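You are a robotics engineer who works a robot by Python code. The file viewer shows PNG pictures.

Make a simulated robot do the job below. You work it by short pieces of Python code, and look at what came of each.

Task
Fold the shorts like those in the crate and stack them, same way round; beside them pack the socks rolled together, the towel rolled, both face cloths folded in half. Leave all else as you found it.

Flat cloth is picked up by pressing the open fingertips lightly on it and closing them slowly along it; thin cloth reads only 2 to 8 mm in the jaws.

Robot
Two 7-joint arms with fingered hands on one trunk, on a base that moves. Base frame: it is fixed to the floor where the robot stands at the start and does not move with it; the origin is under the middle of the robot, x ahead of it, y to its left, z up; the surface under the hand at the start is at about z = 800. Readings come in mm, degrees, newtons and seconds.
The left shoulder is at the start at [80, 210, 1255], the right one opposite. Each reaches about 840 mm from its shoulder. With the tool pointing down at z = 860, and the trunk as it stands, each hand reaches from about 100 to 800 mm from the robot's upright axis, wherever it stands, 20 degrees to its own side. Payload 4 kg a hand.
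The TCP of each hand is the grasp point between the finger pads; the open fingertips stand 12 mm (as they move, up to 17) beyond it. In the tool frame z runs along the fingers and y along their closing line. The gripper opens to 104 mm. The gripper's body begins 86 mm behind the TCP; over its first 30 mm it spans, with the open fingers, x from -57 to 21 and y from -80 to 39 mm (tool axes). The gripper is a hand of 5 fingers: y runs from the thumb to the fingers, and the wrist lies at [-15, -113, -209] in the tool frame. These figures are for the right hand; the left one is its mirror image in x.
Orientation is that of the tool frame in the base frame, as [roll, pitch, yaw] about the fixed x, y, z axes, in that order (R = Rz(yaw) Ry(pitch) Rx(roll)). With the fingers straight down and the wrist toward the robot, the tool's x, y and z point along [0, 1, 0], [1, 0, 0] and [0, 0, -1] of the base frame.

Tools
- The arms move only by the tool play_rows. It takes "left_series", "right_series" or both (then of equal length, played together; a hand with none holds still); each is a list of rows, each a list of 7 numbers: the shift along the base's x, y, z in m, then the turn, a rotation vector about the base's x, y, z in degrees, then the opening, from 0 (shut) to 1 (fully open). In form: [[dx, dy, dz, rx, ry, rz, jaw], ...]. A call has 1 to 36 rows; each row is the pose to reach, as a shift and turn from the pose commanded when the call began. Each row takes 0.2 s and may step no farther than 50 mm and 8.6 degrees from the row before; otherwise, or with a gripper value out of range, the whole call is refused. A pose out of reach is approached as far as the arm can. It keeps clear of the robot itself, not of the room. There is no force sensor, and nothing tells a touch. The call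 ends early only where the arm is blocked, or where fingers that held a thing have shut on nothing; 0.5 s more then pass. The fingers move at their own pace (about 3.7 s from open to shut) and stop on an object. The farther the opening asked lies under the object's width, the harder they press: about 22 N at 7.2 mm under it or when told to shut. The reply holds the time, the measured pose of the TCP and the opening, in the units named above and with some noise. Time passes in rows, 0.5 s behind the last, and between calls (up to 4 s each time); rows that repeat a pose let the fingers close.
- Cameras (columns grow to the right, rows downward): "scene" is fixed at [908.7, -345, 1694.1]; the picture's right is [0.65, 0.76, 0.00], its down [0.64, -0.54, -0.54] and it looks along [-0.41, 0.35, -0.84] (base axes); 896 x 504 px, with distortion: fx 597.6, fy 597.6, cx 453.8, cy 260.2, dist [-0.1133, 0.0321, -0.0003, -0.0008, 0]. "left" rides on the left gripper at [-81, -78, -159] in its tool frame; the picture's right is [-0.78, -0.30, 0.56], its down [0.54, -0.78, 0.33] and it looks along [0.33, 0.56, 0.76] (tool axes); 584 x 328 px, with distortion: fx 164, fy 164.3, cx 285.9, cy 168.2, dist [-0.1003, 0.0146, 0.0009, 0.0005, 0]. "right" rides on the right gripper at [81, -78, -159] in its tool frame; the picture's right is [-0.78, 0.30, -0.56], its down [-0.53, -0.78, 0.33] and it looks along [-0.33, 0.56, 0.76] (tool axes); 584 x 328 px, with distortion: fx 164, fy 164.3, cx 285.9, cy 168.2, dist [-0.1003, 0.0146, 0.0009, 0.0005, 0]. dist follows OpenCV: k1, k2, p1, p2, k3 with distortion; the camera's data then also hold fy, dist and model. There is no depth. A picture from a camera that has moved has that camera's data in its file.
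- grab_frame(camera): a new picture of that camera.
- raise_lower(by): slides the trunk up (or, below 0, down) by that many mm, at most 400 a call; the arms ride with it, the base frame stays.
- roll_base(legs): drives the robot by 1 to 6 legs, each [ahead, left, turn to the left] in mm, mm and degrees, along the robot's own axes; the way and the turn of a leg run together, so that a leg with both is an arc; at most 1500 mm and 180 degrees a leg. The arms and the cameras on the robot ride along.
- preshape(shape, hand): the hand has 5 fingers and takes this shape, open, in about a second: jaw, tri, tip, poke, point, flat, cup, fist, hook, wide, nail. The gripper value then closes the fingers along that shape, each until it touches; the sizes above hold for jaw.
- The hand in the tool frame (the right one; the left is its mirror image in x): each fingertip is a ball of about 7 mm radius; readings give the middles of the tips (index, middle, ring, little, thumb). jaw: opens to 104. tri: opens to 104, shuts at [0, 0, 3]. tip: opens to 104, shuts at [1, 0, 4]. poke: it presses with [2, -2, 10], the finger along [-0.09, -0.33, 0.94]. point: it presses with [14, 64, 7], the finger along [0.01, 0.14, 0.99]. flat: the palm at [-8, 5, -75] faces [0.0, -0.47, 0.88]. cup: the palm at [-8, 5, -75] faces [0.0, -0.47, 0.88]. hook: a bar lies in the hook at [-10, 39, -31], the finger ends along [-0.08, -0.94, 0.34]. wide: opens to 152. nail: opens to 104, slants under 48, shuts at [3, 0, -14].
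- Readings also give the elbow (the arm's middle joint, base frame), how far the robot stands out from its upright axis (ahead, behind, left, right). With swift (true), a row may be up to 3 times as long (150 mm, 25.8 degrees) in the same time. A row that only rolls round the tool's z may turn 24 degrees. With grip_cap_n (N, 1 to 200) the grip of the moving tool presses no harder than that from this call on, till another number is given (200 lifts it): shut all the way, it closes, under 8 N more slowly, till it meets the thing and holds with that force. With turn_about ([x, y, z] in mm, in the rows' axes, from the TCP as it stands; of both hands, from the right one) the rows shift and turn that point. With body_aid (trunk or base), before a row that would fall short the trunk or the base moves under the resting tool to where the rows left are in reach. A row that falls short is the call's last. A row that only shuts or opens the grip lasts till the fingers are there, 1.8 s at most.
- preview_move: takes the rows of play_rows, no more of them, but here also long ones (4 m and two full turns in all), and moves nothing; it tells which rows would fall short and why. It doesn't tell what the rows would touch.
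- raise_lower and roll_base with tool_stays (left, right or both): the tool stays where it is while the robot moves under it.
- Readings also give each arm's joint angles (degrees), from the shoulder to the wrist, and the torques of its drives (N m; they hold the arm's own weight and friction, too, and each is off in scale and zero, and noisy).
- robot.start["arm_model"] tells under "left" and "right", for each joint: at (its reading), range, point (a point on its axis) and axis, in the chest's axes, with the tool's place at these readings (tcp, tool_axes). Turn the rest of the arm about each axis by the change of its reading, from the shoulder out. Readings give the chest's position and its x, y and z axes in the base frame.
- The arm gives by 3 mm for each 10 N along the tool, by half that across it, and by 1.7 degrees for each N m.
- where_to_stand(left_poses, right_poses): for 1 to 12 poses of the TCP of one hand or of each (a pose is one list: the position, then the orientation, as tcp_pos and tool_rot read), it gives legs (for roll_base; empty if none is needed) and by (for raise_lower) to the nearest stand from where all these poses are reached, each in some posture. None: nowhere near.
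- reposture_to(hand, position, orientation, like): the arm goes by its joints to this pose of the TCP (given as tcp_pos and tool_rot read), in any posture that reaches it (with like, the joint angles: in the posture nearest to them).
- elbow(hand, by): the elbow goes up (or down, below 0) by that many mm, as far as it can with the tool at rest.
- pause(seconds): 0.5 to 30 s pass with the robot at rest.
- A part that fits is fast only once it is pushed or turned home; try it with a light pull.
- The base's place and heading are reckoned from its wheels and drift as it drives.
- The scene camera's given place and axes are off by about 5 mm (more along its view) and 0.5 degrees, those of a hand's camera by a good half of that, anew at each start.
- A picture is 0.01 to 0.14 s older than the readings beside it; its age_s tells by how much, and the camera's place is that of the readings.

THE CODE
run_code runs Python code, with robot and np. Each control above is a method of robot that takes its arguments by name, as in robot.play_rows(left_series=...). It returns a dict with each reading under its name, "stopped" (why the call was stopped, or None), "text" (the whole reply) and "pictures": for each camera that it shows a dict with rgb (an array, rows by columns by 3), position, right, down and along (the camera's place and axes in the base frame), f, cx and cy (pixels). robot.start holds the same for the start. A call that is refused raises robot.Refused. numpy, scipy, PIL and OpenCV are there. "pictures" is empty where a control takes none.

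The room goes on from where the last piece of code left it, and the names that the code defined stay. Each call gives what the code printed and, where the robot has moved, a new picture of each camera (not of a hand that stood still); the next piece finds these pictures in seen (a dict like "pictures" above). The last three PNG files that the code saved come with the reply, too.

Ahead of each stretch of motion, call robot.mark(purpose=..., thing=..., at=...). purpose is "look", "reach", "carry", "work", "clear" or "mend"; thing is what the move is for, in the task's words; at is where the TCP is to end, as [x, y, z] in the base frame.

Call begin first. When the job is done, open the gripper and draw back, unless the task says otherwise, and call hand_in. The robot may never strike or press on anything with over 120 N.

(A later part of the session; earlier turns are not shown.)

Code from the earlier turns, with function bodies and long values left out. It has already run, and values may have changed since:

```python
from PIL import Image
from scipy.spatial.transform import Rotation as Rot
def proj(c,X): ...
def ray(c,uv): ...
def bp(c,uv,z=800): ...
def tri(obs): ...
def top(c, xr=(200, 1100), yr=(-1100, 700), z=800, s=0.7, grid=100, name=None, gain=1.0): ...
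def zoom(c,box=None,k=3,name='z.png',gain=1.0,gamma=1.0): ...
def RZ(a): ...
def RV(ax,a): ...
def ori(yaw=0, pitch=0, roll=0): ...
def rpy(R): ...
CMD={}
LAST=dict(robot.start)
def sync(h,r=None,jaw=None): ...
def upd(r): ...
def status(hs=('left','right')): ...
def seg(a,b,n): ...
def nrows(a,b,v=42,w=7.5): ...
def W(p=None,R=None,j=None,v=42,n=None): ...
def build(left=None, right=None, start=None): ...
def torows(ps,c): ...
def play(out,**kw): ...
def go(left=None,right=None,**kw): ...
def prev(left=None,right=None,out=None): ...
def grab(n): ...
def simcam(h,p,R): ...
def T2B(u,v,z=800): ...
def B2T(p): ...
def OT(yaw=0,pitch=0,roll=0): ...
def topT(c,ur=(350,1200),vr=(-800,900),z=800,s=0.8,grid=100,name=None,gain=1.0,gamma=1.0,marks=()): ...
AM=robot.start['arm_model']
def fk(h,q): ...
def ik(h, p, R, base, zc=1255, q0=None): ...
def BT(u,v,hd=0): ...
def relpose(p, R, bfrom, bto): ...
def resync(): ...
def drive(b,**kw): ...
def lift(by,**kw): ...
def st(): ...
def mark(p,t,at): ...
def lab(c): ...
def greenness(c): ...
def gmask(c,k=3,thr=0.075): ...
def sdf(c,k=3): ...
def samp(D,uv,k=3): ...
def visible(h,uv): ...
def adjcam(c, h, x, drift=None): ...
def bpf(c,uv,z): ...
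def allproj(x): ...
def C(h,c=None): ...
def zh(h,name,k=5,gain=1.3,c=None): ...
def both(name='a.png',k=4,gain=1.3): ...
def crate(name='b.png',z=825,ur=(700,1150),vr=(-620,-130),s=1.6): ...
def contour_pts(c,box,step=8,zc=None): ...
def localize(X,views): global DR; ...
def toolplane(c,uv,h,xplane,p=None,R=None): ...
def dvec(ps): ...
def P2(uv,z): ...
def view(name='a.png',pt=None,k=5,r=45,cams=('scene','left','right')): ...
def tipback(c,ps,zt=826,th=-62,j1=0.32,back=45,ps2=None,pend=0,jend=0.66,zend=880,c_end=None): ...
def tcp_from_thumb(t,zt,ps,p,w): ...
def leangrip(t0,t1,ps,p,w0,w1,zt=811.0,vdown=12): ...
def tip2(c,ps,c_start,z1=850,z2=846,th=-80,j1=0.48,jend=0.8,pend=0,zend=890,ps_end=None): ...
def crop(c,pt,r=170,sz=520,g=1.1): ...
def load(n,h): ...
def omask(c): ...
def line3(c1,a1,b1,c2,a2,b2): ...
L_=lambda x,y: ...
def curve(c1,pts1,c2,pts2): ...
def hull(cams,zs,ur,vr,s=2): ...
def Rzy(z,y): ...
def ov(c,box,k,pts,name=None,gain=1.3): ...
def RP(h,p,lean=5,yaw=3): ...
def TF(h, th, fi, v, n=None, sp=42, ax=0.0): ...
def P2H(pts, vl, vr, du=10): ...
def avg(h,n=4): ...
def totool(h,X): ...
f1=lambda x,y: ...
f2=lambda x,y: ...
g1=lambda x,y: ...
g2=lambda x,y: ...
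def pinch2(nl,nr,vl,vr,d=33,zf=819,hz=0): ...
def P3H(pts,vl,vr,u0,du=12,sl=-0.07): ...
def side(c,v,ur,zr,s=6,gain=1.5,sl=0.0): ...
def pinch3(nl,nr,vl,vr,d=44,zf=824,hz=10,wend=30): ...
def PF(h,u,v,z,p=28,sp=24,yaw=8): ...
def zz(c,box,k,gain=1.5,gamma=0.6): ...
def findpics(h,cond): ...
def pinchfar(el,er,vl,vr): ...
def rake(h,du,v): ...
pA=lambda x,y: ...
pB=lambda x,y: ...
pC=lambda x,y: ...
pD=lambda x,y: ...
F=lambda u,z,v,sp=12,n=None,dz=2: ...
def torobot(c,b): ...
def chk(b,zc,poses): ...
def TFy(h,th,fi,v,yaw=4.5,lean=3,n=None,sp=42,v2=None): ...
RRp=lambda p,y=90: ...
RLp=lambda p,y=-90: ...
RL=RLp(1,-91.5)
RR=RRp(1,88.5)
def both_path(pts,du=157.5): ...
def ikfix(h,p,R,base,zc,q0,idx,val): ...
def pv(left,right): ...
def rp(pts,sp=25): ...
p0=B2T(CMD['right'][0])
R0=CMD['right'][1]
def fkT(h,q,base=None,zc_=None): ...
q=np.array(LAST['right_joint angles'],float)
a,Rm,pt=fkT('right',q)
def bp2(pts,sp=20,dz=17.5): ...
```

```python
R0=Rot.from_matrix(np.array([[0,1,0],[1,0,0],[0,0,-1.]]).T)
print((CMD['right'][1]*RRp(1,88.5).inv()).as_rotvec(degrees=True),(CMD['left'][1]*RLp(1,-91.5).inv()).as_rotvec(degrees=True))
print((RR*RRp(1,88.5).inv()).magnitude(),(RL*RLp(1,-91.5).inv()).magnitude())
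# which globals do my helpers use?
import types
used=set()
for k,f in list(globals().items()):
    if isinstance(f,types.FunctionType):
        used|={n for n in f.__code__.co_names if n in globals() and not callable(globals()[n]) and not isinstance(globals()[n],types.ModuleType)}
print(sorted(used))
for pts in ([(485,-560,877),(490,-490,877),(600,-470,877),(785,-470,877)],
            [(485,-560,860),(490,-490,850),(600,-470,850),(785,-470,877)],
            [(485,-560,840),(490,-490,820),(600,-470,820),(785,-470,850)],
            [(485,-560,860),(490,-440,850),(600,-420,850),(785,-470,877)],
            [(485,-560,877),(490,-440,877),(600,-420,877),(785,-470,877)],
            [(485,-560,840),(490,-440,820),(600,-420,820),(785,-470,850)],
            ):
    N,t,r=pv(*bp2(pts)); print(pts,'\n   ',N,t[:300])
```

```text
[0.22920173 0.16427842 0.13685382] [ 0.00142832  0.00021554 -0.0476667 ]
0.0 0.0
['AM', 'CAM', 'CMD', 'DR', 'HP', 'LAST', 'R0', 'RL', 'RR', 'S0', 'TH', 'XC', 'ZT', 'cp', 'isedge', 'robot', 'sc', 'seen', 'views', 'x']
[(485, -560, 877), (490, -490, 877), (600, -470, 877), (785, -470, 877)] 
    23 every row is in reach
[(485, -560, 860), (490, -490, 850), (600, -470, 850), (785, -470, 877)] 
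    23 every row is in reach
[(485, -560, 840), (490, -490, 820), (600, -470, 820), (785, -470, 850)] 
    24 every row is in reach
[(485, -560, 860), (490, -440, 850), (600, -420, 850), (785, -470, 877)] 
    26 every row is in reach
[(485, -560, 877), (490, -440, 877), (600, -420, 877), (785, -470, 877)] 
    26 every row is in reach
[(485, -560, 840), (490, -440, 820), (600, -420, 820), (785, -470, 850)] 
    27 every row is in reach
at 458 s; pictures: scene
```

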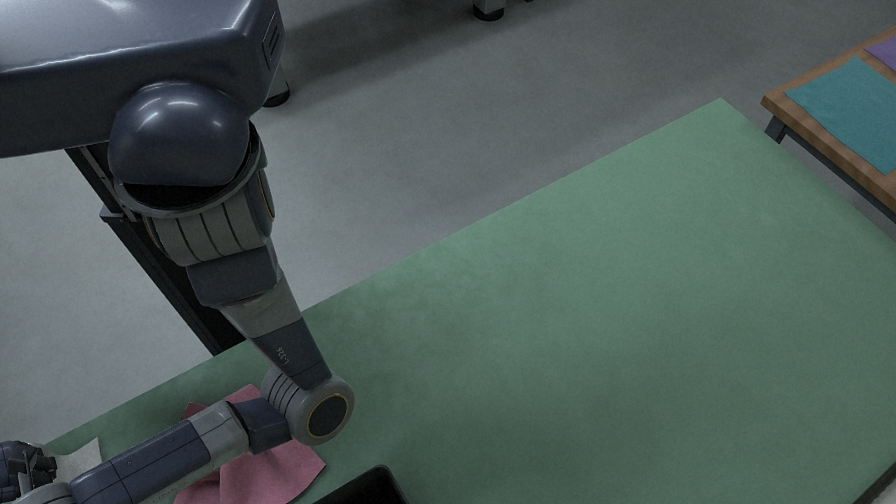

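```python
mark('work','white face cloth',T2B(485,-613,1012))
lift(135); st()
Image.fromarray(np.hstack([zz(grab('left'),(0,0,584,328),1.6,1.1,0.8),zz(grab('right'),(0,0,584,328),1.6,1.3,0.8)])).save('h.png')
```

```text
left T [ 642.5 -618.2 1028.7] err [0. 0. 0.] rerr [0. 0. 0.] w 11.9 
  q [21.0, 20.4, -60.6, 100.0, 28.4, -72.4, -10.0] tau [0.28, 9.17, 2.8, 8.19, -0.25, 0.74, -0.01] elb [ 630.3 -226.5 1119. ] 
  tips [[-6.3, 12.3, 4.6], [11.2, 11.3, 2.6], [27.8, 7.7, -0.2], [43.5, 10.6, -12.4], [-0.9, -7.3, 0.7]] tipz [1024.6 1025.7 1027.6 1039.  1027.9]
right T [ 484.3 -613.5 1011.8] err [0. 0. 0.] rerr [0. 0. 0.] w 11.6 
  q [-106.3, -23.8, 91.2, 104.7, 63.9, -111.6, -89.6] tau [0.46, -4.18, 1.44, 5.0, 0.9, -0.66, 0.1] elb [ 227.4 -665.1 1128. ] 
  tips [[5.5, 11.6, 3.6], [-9.3, 10.6, 3.2], [-26.7, 8.3, -0.1], [-42.7, 10.5, -12.5], [0.9, -6.7, 0.9]] tipz [1008.8 1008.3 1010.5 1022.  1010.8]
t 460.4 base [291.2, -388.3, -44.3] chest [293.7, -390.1, 1403.0] stopped None
at 461 s; pictures: scene, right, left, h.png
```

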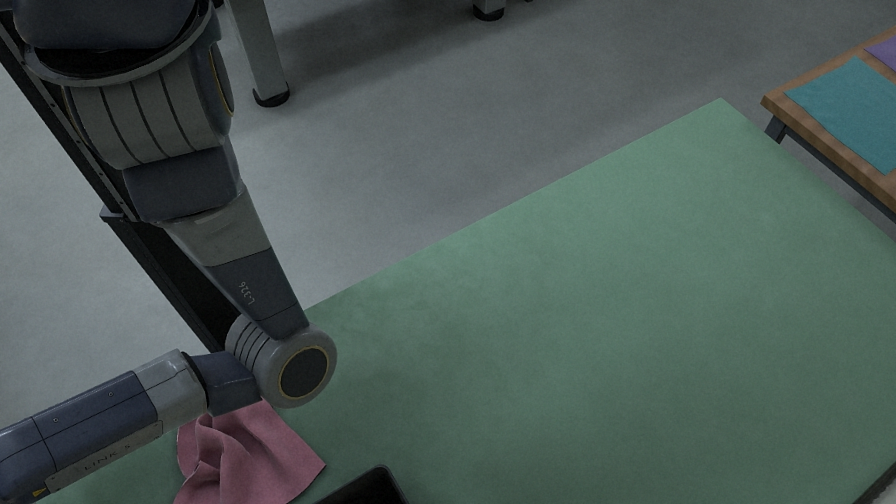

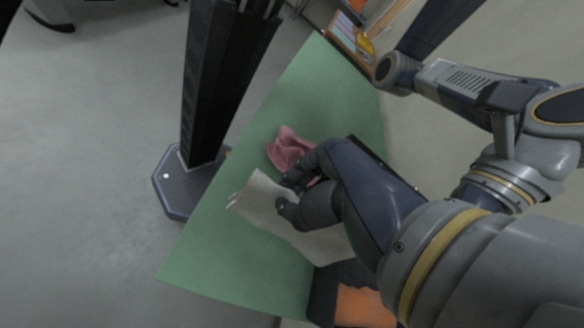

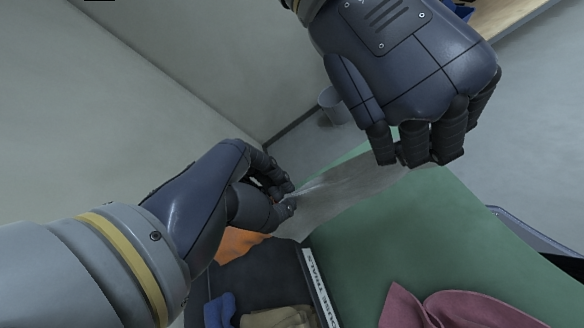

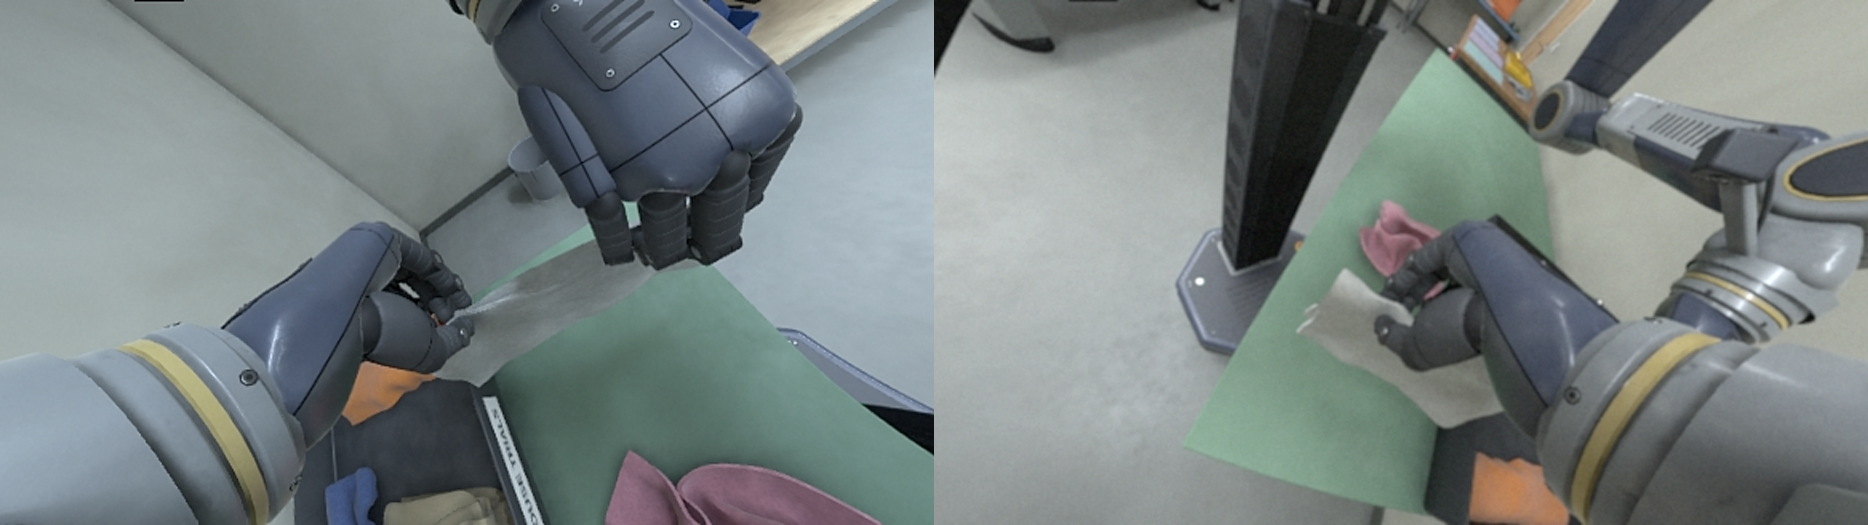

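```python
def bp3(pts,sp=25,du=157.5,dv=-4):
    L=[W(T2B(p[0]+du,p[1]+dv,p[2]),RLp(p[3] if len(p)>3 else 1,-91.5),j=None,v=sp) for p in pts]; Rr=[W(T2B(p[0],p[1],p[2]),RRp(p[4] if len(p)>3 else 1,88.5),v=sp) for p in pts]
    return L,Rr
pts=[(485,-560,1010),(495,-500,1008),(530,-476,1008),(600,-470,1008),(785,-470,1008)]
N,t,r=pv(*bp3(pts,24)); print(N,t)
if 'every row is in reach' in r['text']:
    mark('carry','white face cloth',T2B(785,-470,1008))
    go(*bp3(pts,24)); st()
    Image.fromarray(np.hstack([zz(grab('left'),(0,0,584,328),1.6,1.1,0.8),zz(grab('right'),(0,0,584,328),1.6,1.3,0.8)])).save('h.png')
    crate('b.png',z=810,ur=(700,1150),vr=(-780,-380),s=1.8)
```

```text
19 every row is in reach
left T [ 943.7 -473.9 1007.8] err [ 1.2 -0.1 -0.2] rerr [-0.3 -0.  -0.1] w 11.6 
  q [38.2, 40.9, -37.3, 62.1, 58.3, -79.7, -61.7] tau [0.2, 15.52, 2.92, 8.11, 0.55, 0.51, -0.02] elb [ 717.3 -199.5 1165. ] 
  tips [[-6.3, 12.3, 4.6], [10.4, 11.6, 1.7], [27.8, 7.7, -0.2], [43.5, 10.6, -12.4], [-0.9, -7.3, 0.7]] tipz [1003.8 1005.8 1006.8 1018.2 1007. ]
right T [ 785.7 -469.7 1007.9] err [ 0.8  0.2 -0.1] rerr [ 0.   0.2 -0.3] w 11.6 
  q [-46.4, 54.5, 41.0, 39.5, 4.3, -97.3, -100.1] tau [0.28, 13.47, -1.41, 4.89, 0.88, -0.65, 0.06] elb [ 516.  -502.8 1216. ] 
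  tips [[5.5, 11.6, 3.6], [-9.3, 10.6, 3.2], [-26.7, 8.3, -0.1], [-42.0, 8.7, -11.8], [0.9, -6.7, 0.9]] tipz [1004.8 1004.4 1006.7 1017.5 1006.9]
t 465.9 base [291.2, -388.3, -44.3] chest [296.6, -389.3, 1402.2] stopped None
at 467 s; pictures: scene, right, left, h.png, b.png
```

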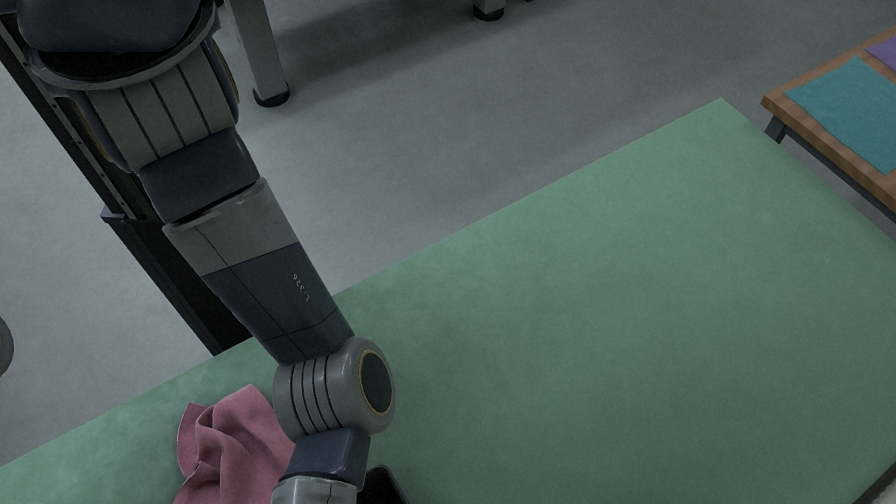

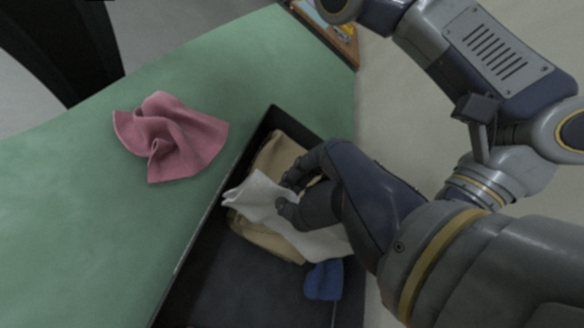

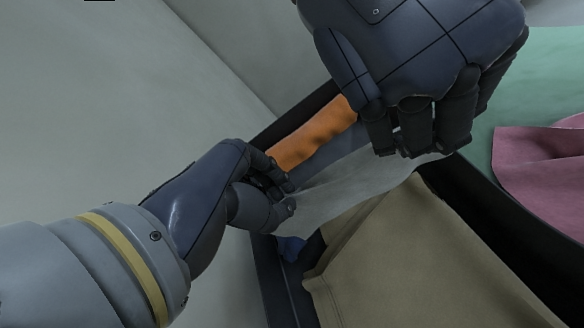

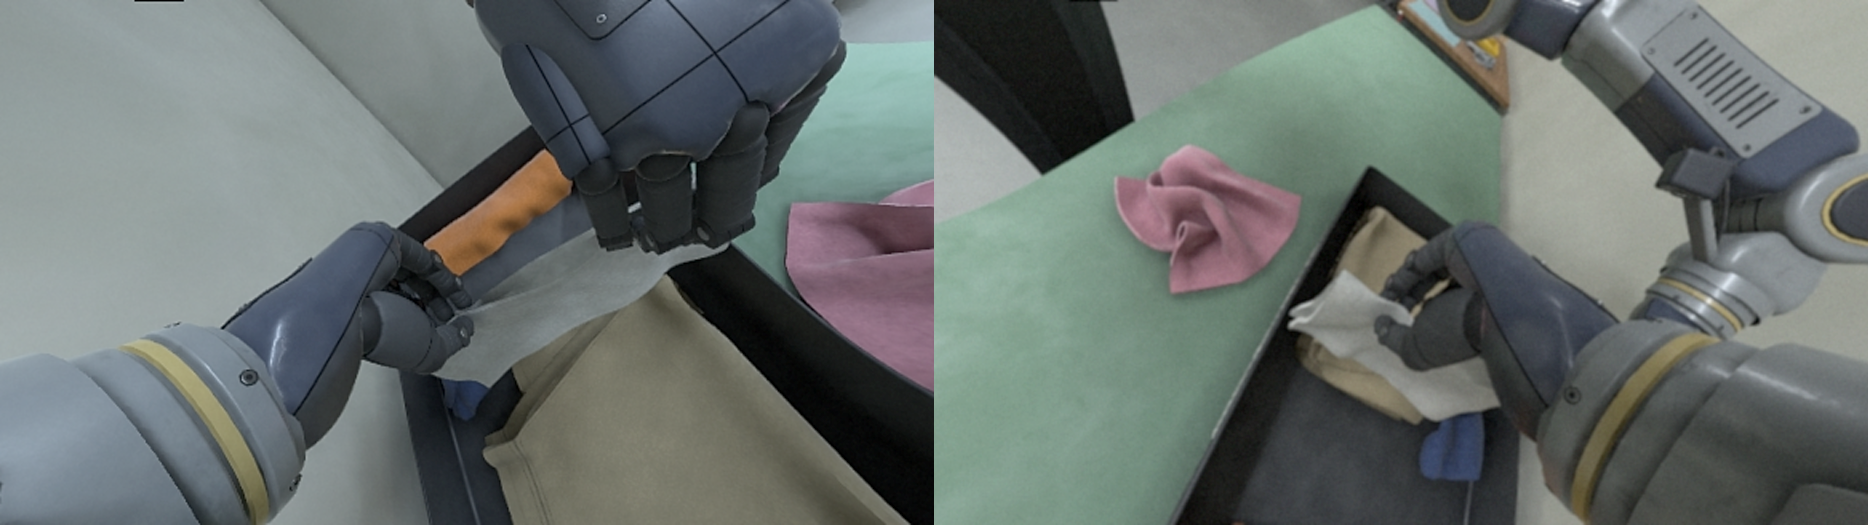

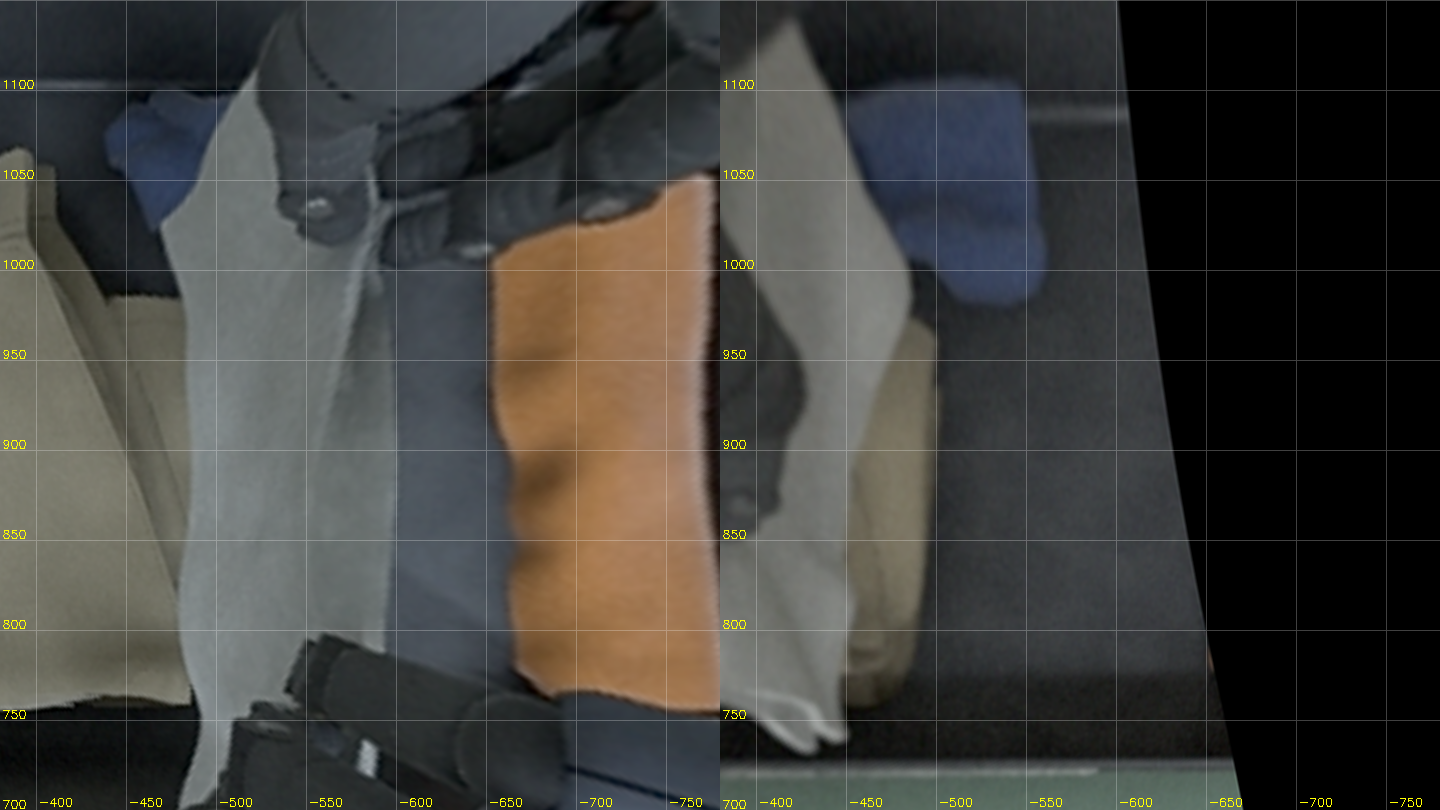

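```python
b=LAST['robot x, y, heading']
for zc in (1267,1220,1170):
    print(zc)
    for h,u,v,z,Rr,q0 in (('right',797,-625,828,RRp(15,88.5),LAST['right_joint angles']),('left',954,-629,828,RLp(-10,-91.5),LAST['left_joint angles']),('right',797,-470,1008,RRp(1,88.5),LAST['right_joint angles']),('left',954,-474,1008,RLp(1,-91.5),LAST['left_joint angles'])):
        print(' ',h,ik(h,T2B(u,v,z),Rr,b,zc,q0))
cl=avg('left'); cr=avg('right')
print(B2T(cl['position']),B2T(cr['position']))
Image.fromarray(np.hstack([zz(cl,(230,110,480,290),4,1.2,0.7),zz(cr,(190,130,390,310),4,1.3,0.8)])).save('h.png')
```

```text
1267
  right (array([ -12.,   64.,  -13.,    2.,   58.,  -87., -121.]), 24.5, array([ 522.2, -666.2, 1119.6]), array([ 783.6, -773.4, 1016.5]))
  left (array([ -0.,  68., -27.,   2.,  55., -58., -65.]), 1.8, array([ 755.8, -370.9, 1139.1]), array([ 979.3, -552.6, 1053. ]))
  right (array([-15.,  70., -52.,  45.,  86., -90., -71.]), 0.0, array([ 537.6, -671.6, 1152.9]), array([ 819.8, -587.8, 1214.1]))
  left (array([ 49.,  66., -65.,  68.,  87., -77., -45.]), 0.0, array([ 791.7, -138. , 1139.7]), array([ 983. , -357.6, 1214.2]))
1220
  right (array([ -13.,   68.,   10.,    2.,   36.,  -93., -118.]), 13.9, array([ 534.8, -661.6, 1091.2]), array([ 798.2, -780.8, 1008.6]))
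  left (array([  5.,  66., -39.,  17.,  60., -66., -55.]), 0.0, array([ 768.2, -345.3, 1086.6]), array([ 981.9, -554.1, 1052.7]))
  right (array([-14.,  75., -55.,  46.,  92., -93., -67.]), 0.0, array([ 544.9, -679.9, 1134.4]), array([ 819.8, -587.8, 1214.1]))
  left (array([ 49.,  73., -64.,  69.,  91., -80., -42.]), 0.0, array([ 803.2, -134.9, 1122.2]), array([ 983. , -357.6, 1214.2]))
1170
  right (array([ -13.,   73.,   30.,    2.,   17.,  -98., -115.]), 4.6, array([ 547.3, -657.9, 1065.3]), array([ 811.7, -786.6, 1002.4]))
  left (array([  9.,  69., -47.,  27.,  64., -71., -48.]), 0.0, array([ 782.6, -329. , 1048.9]), array([ 981.9, -554.1, 1052.7]))
  right (array([-14.,  82., -55.,  45.,  96., -95., -64.]), 0.0, array([ 552. , -682.3, 1115.4]), array([ 819.8, -587.8, 1214.1]))
  left (array([ 49.,  79., -63.,  68.,  95., -83., -39.]), 0.0, array([ 812.8, -136. , 1103.3]), array([ 983. , -357.6, 1214.2]))
[ 873.4 -391.9 1166.8] [ 716.7 -542.9 1163.3]
at 467 s; pictures: h.png
```

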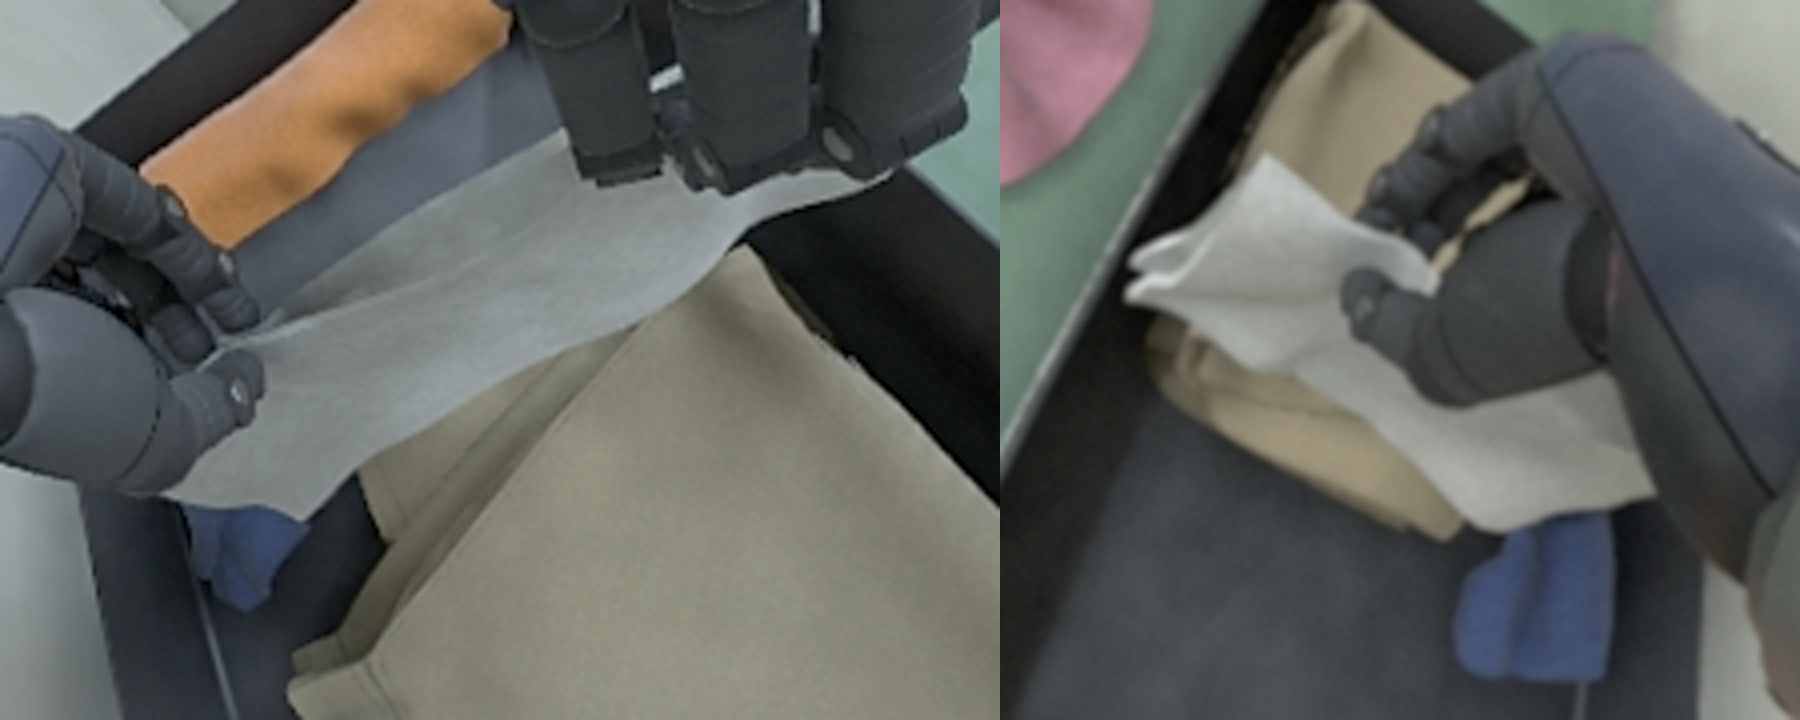

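```python
for uv in ((222.5,195.5),(221.3,204)):
    X,e=tri([(cl,(453.3,154.3)),(cr,uv)]); print(B2T(X),e)
for z in (880,895,910): print(z,B2T(bp(cl,(306,240),z)),B2T(bp(cr,(221.3,204),z)),B2T(bp(cr,(311,263),z)),B2T(bp(cr,(353,254),z)))
for zc in (1200,1170,1130):
    print(zc)
    for h,u,v,z,Rr,q0 in (('right',795,-625,828,RRp(5,88.5),LAST['right_joint angles']),('right',795,-625,828,RRp(10,83),LAST['right_joint angles']),('left',952,-629,828,RLp(-10,-91.5),LAST['left_joint angles'])):
        print(' ',h,ik(h,T2B(u,v,z),Rr,b,zc,q0))
```

```text
[ 730.3 -456.9  889.2] [0.3, 0.3]
[ 731.4 -463.2  882.1] [6.2, 6.2]
880 [[ 993.8 -452.8  880. ]] [[ 735.5 -467.5  880. ]] [[ 936.8 -498.6  880. ]] [[1053.5 -447.3  880. ]]
895 [[ 987.5 -449.7  895. ]] [[ 734.5 -471.5  895. ]] [[ 925.1 -501.   895. ]] [[1035.6 -452.3  895. ]]
910 [[ 981.1 -446.4  910. ]] [[ 733.5 -475.5  910. ]] [[ 913.4 -503.3  910. ]] [[1017.9 -457.5  910. ]]
1200
  right (array([ -17.,   69.,   22.,    8.,   17.,  -96., -112.]), 0.0, array([ 545.4, -639.1, 1076. ]), array([ 817.4, -756.9, 1025.5]))
  right (array([ -14.,   66.,    8.,   12.,   37.,  -95., -109.]), 0.0, array([ 531.2, -653.9, 1058.8]), array([ 802.6, -775. , 1013.3]))
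  left (array([  7.,  67., -43.,  23.,  62., -68., -52.]), 0.0, array([ 774.1, -335.4, 1068.1]), array([ 979.9, -554.1, 1052.7]))
1170
  right (array([ -12.,   68.,  -24.,   17.,   62.,  -98., -104.]), 0.0, array([ 528.4, -675.2, 1040.7]), array([ 817.4, -756.9, 1025.5]))
  right (array([  -9.,   65.,  -26.,   20.,   69.,  -96., -101.]), 0.0, array([ 515.7, -686.3, 1028.6]), array([ 802.6, -775. , 1013.3]))
  left (array([  9.,  68., -47.,  28.,  65., -71., -48.]), 0.0, array([ 782.9, -327.1, 1047.6]), array([ 979.9, -554.1, 1052.7]))
1130
  right (array([ -7.,  71., -43.,  24.,  81., -99., -98.]), 0.0, array([ 521.8, -702.6, 1017.3]), array([ 817.4, -756.9, 1025.5]))
  right (array([ -4.,  68., -40.,  27.,  83., -97., -94.]), 0.0, array([ 509.1, -710.9, 1003.1]), array([ 802.6, -775. , 1013.3]))
  left (array([ 12.,  72., -51.,  32.,  69., -75., -44.]), 0.0, array([ 793.6, -319.7, 1025.1]), array([ 979.9, -554.1, 1052.7]))
at 467 s; pictures: none, as the robot has not moved
```

```python
mark('carry','white face cloth',T2B(790,-625,828))
keep={h:list(CMD[h]) for h in CMD}
lift(-230,tool_stays='both'); st()
def bp4(pts,sp=25,du=157.5,dv=-4):
    L=[W(T2B(p[0]+du,p[1]+dv,p[2]),RLp(p[3],-91.5),v=sp) for p in pts]; Rr=[W(T2B(p[0],p[1],p[2]),RRp(p[4],p[5]),v=sp) for p in pts]
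    return L,Rr
P1=[(798,-468,1000,1,1,88.5),(798,-462,955,0,2,88.5),(797,-485,935,-2,3,88),(795,-520,918,-4,5,87)]
P2=[(792,-555,892,-6,7,86),(790,-600,850,-9,9,84),(790,-623,830,-10,10,83)]
N,t,r=pv(*bp4(P1+P2)); print(N,t)
if 'every row is in reach' in r['text']:
    go(*bp4(P1,20)); st()
    Image.fromarray(np.hstack([zz(avg('left',2),(200,90,500,300),3,1.2,0.7),zz(avg('right',2),(150,110,420,320),3,1.3,0.8)])).save('h.png')
    crate('b.png',z=815,ur=(700,1150),vr=(-780,-380),s=1.8)
```

```text
left T [ 944.1 -474.1 1008.5] err [0. 0. 0.] rerr [0. 0. 0.] w 11.6 
  q [38.4, 50.9, -35.0, 72.3, 62.0, -92.7, -48.2] tau [-0.02, 16.73, 3.61, 5.91, 0.42, 0.69, -0.06] elb [ 755.5 -198.  1076. ] 
  tips [[-6.3, 12.3, 4.6], [10.4, 11.6, 1.7], [27.8, 7.7, -0.2], [43.5, 10.6, -12.4], [-0.9, -7.3, 0.7]] tipz [1004.5 1006.5 1007.5 1018.9 1007.7]
right T [ 785.7 -469.4 1009.2] err [0. 0. 0.] rerr [0. 0. 0.] w 11.6 
  q [-49.4, 62.6, 40.3, 51.9, 2.9, -113.8, -92.1] tau [0.93, 14.62, -2.13, 4.1, 0.79, -0.58, 0.08] elb [ 535.7 -485.8 1127. ] 
  tips [[5.5, 11.6, 3.6], [-9.3, 10.6, 3.2], [-26.7, 8.3, -0.1], [-42.0, 8.7, -11.8], [0.9, -6.7, 0.9]] tipz [1006.1 1005.7 1008.  1018.9 1008.2]
t 469.1 base [291.2, -388.3, -44.3] chest [296.5, -389.0, 1278.1] stopped None
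14 right hand would fall short: row 14 (row 14: joint 4 at its end (1 is at the shoulder); short by 17.0 mm and 1.0 degrees; the last pose is in reach with the trunk moved by -50.0 mm; with body_aid the robot looks for a place from which the rows are in reach)
at 469 s; pictures: scene
```

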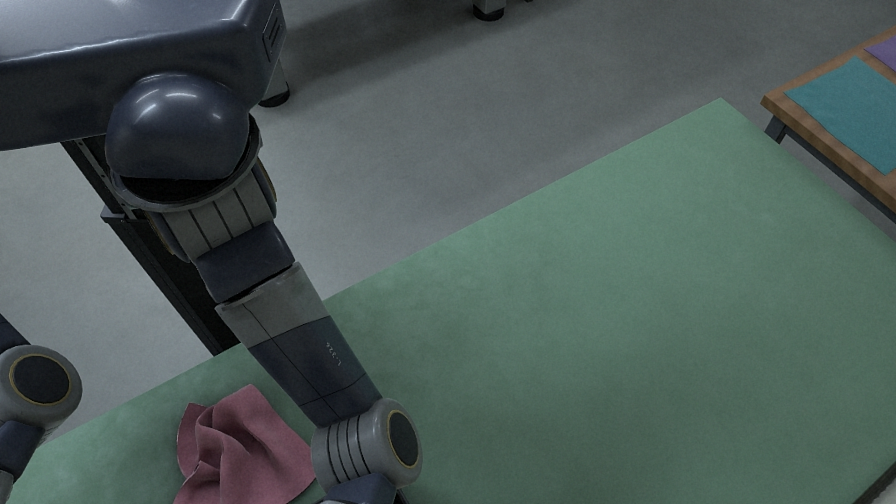

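```python
N,t,r=pv(*bp4(P1)); print(N,t)
if 'every row is in reach' in r['text']:
    go(*bp4(P1,20)); st()
    Image.fromarray(np.hstack([zz(avg('left',2),(200,90,500,300),3,1.2,0.7),zz(avg('right',2),(150,110,420,320),3,1.3,0.8)])).save('h.png')
    crate('b.png',z=815,ur=(700,1150),vr=(-780,-380),s=1.8)
```

```text
7 every row is in reach
left T [ 951.6 -523.4  917.7] err [-0.8  0.7 -0.3] rerr [-0.1 -0.1 -0.2] w 11.6 
  q [28.7, 49.8, -37.8, 56.7, 56.2, -80.3, -52.5] tau [-0.19, 17.79, 3.32, 6.96, 0.42, 0.64, -0.05] elb [ 752.6 -233.8 1073. ] 
  tips [[-6.3, 12.3, 4.6], [10.4, 11.6, 1.7], [27.8, 7.7, -0.2], [43.5, 10.6, -12.4], [-0.9, -7.3, 0.7]] tipz [912.6 914.7 916.  927.1 917.5]
right T [ 793.7 -520.8  918. ] err [-1.4 -0.6  0. ] rerr [-0.  -0.2  0. ] w 10.6 
  q [-38.6, 58.1, 40.8, 38.0, 6.1, -103.2, -103.1] tau [1.02, 14.24, -1.41, 4.19, 0.81, -0.6, 0.04] elb [ 532.6 -533.7 1107. ] 
  tips [[5.5, 11.6, 3.6], [-11.7, 11.4, 1.7], [-27.8, 6.8, 0.8], [-42.0, 8.7, -11.8], [0.9, -6.7, 0.9]] tipz [915.7 916.7 916.4 928.4 916.6]
t 472.6 base [291.2, -388.3, -44.3] chest [296.2, -389.3, 1278.4] stopped None
at 473 s; pictures: scene, right, left, h.png, b.png
```

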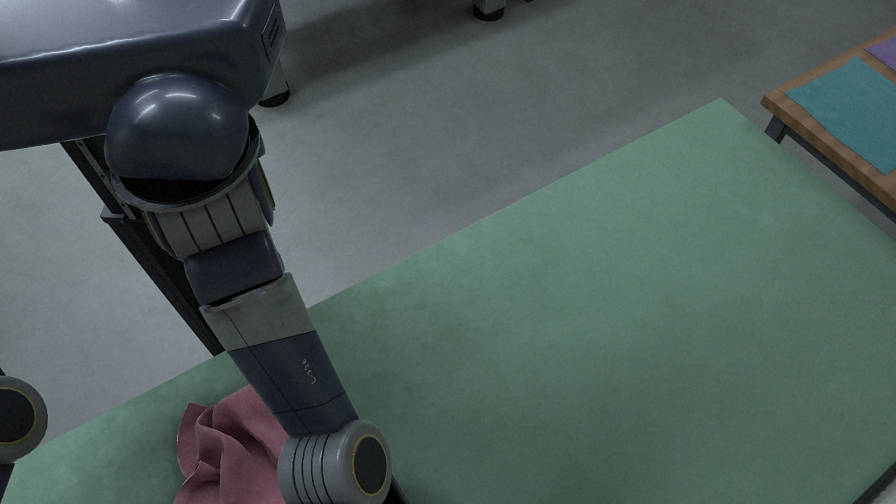

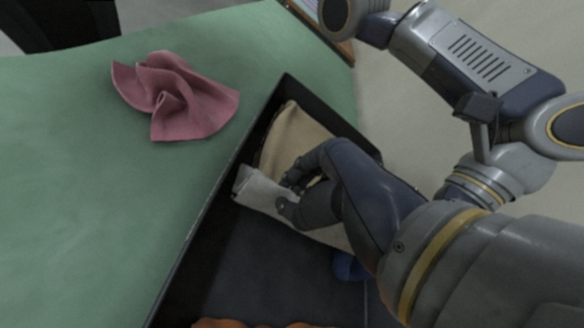

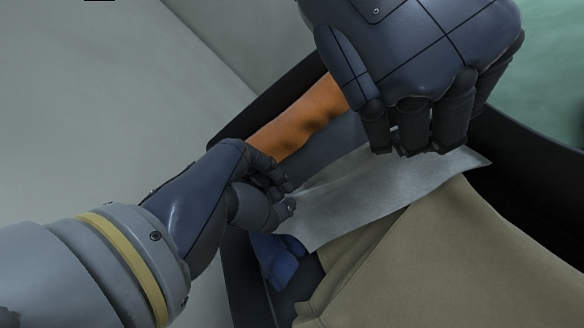

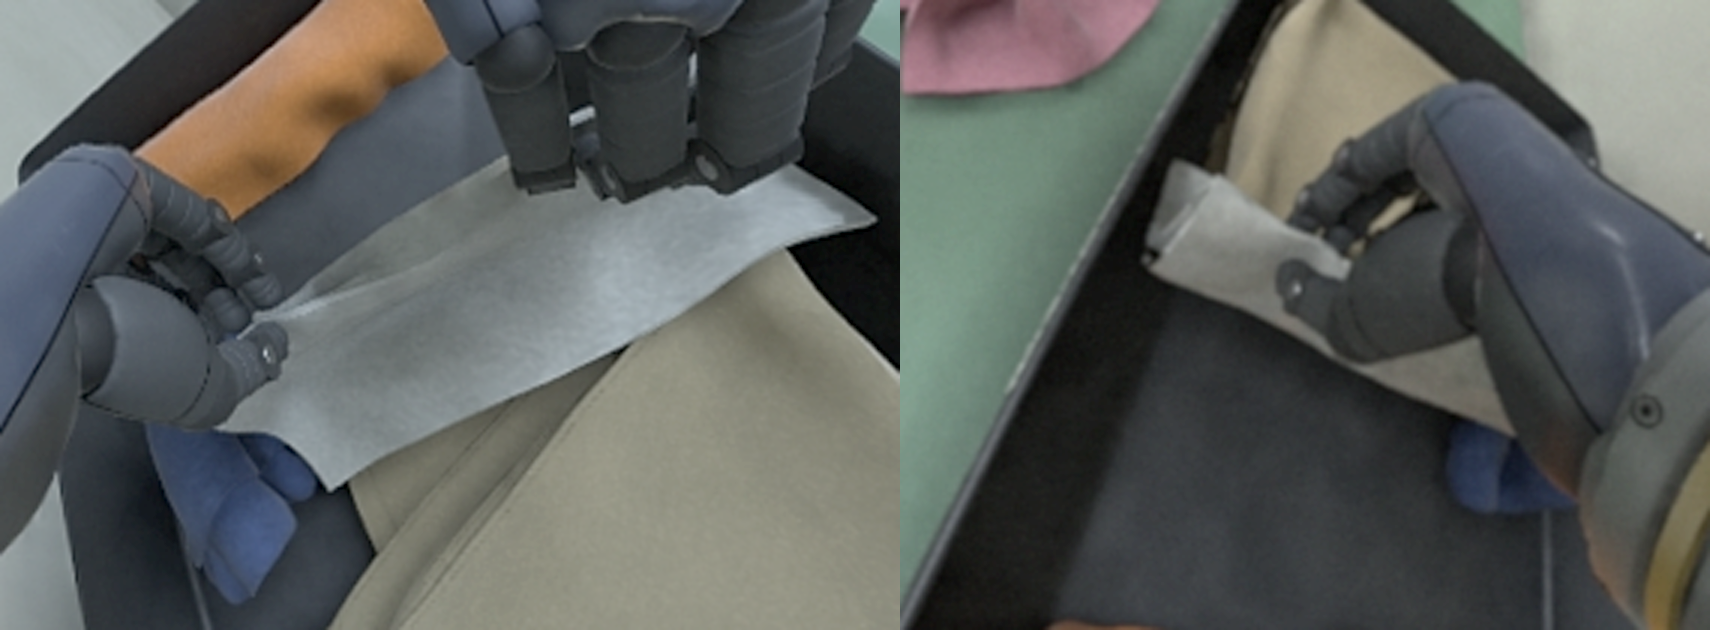

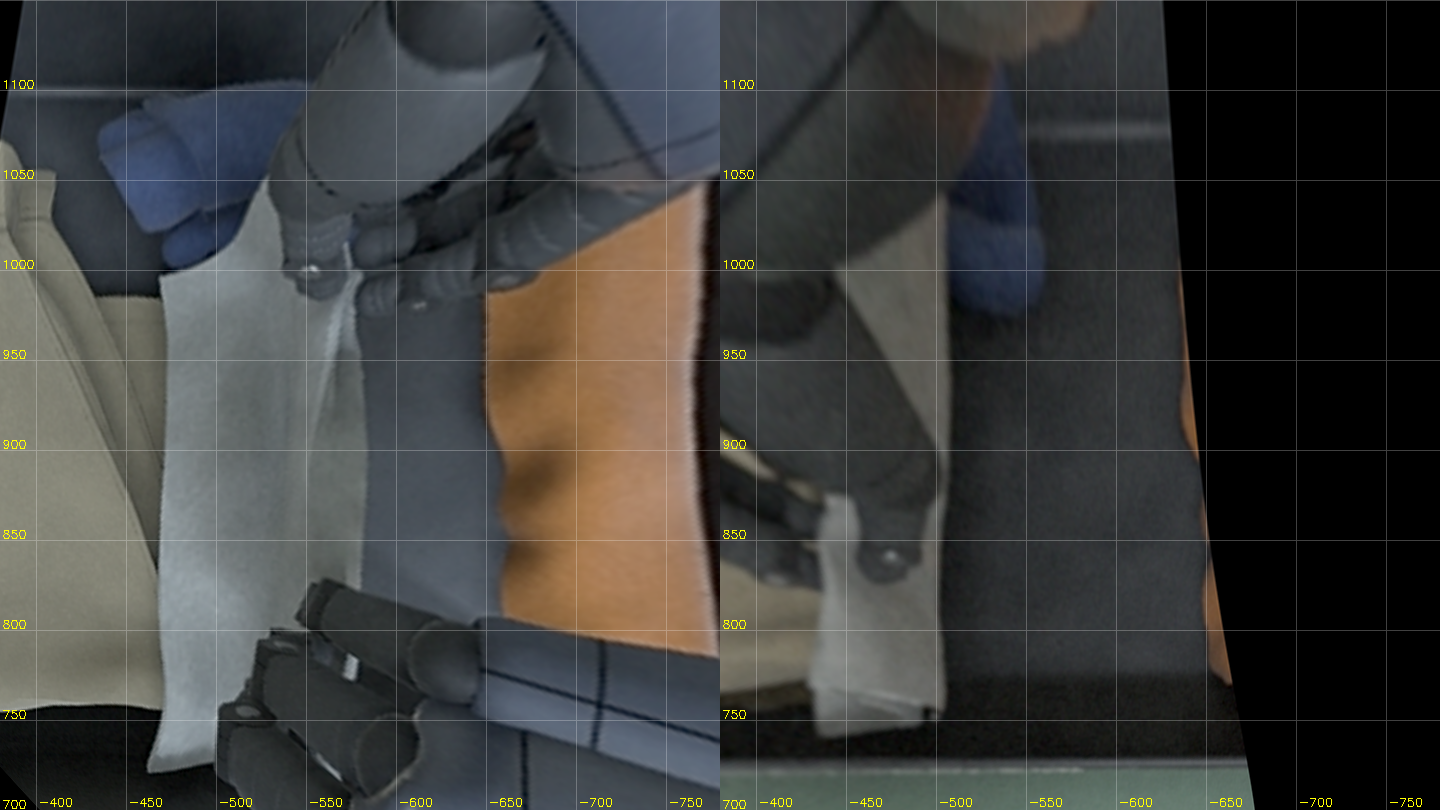

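```python
lift(-85,tool_stays='both'); print(LAST['chest position'],LAST['right_joint angles'])
P2=[(795,-555,892,-6,7,86),(795,-600,852,-9,9,84),(795,-623,830,-10,10,83)]
N,t,r=pv(*bp4(P2)); print(N,t)
if 'every row is in reach' in r['text']:
    go(*bp4(P2,18)); st()
    Image.fromarray(np.hstack([zz(avg('left',2),(200,90,500,300),3,1.2,0.7),zz(avg('right',2),(150,110,420,320),3,1.3,0.8)])).save('h.png')
    crate('b.png',z=812,ur=(700,1150),vr=(-780,-380),s=1.8)
```

```text
[296.3, -389.4, 1192.0] [-41.1, 64.0, 41.7, 46.3, 4.4, -114.1, -97.5]
7 every row is in reach
left T [ 952.4 -626.9  829.2] err [-0.1  0.1 -0.8] rerr [0.3 0.1 0.1] w 11.6 
  q [8.3, 64.7, -38.4, 28.8, 56.1, -71.9, -49.0] tau [0.25, 19.61, 2.14, 7.15, 0.25, 0.46, -0.04] elb [ 772.9 -330.9 1050. ] 
  tips [[-5.7, 11.1, 3.3], [10.4, 11.6, 1.7], [27.8, 7.7, -0.2], [43.5, 10.6, -12.4], [-0.9, -7.3, 0.7]] tipz [824.3 824.9 826.5 837.1 829.9]
right T [ 794.8 -622.9  829.6] err [-0.1  0.1 -0.4] rerr [-0.2  0.1  0.1] w 9.2 
  q [-21.0, 64.2, 41.4, 21.7, 5.2, -101.7, -110.6] tau [0.66, 15.45, -0.6, 4.24, 0.85, -0.63, 0.06] elb [ 544.3 -613.9 1048. ] 
  tips [[4.7, 10.8, 3.3], [-11.7, 11.4, 1.7], [-27.4, 7.5, 0.7], [-42.0, 8.7, -11.8], [0.4, -7.0, 1.8]] tipz [828.4 829.3 828.8 840.5 826.7]
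t 478.1 base [291.2, -388.3, -44.3] chest [295.9, -390.3, 1192.4] stopped None
at 478 s; pictures: scene, right, left, h.png, b.png
```

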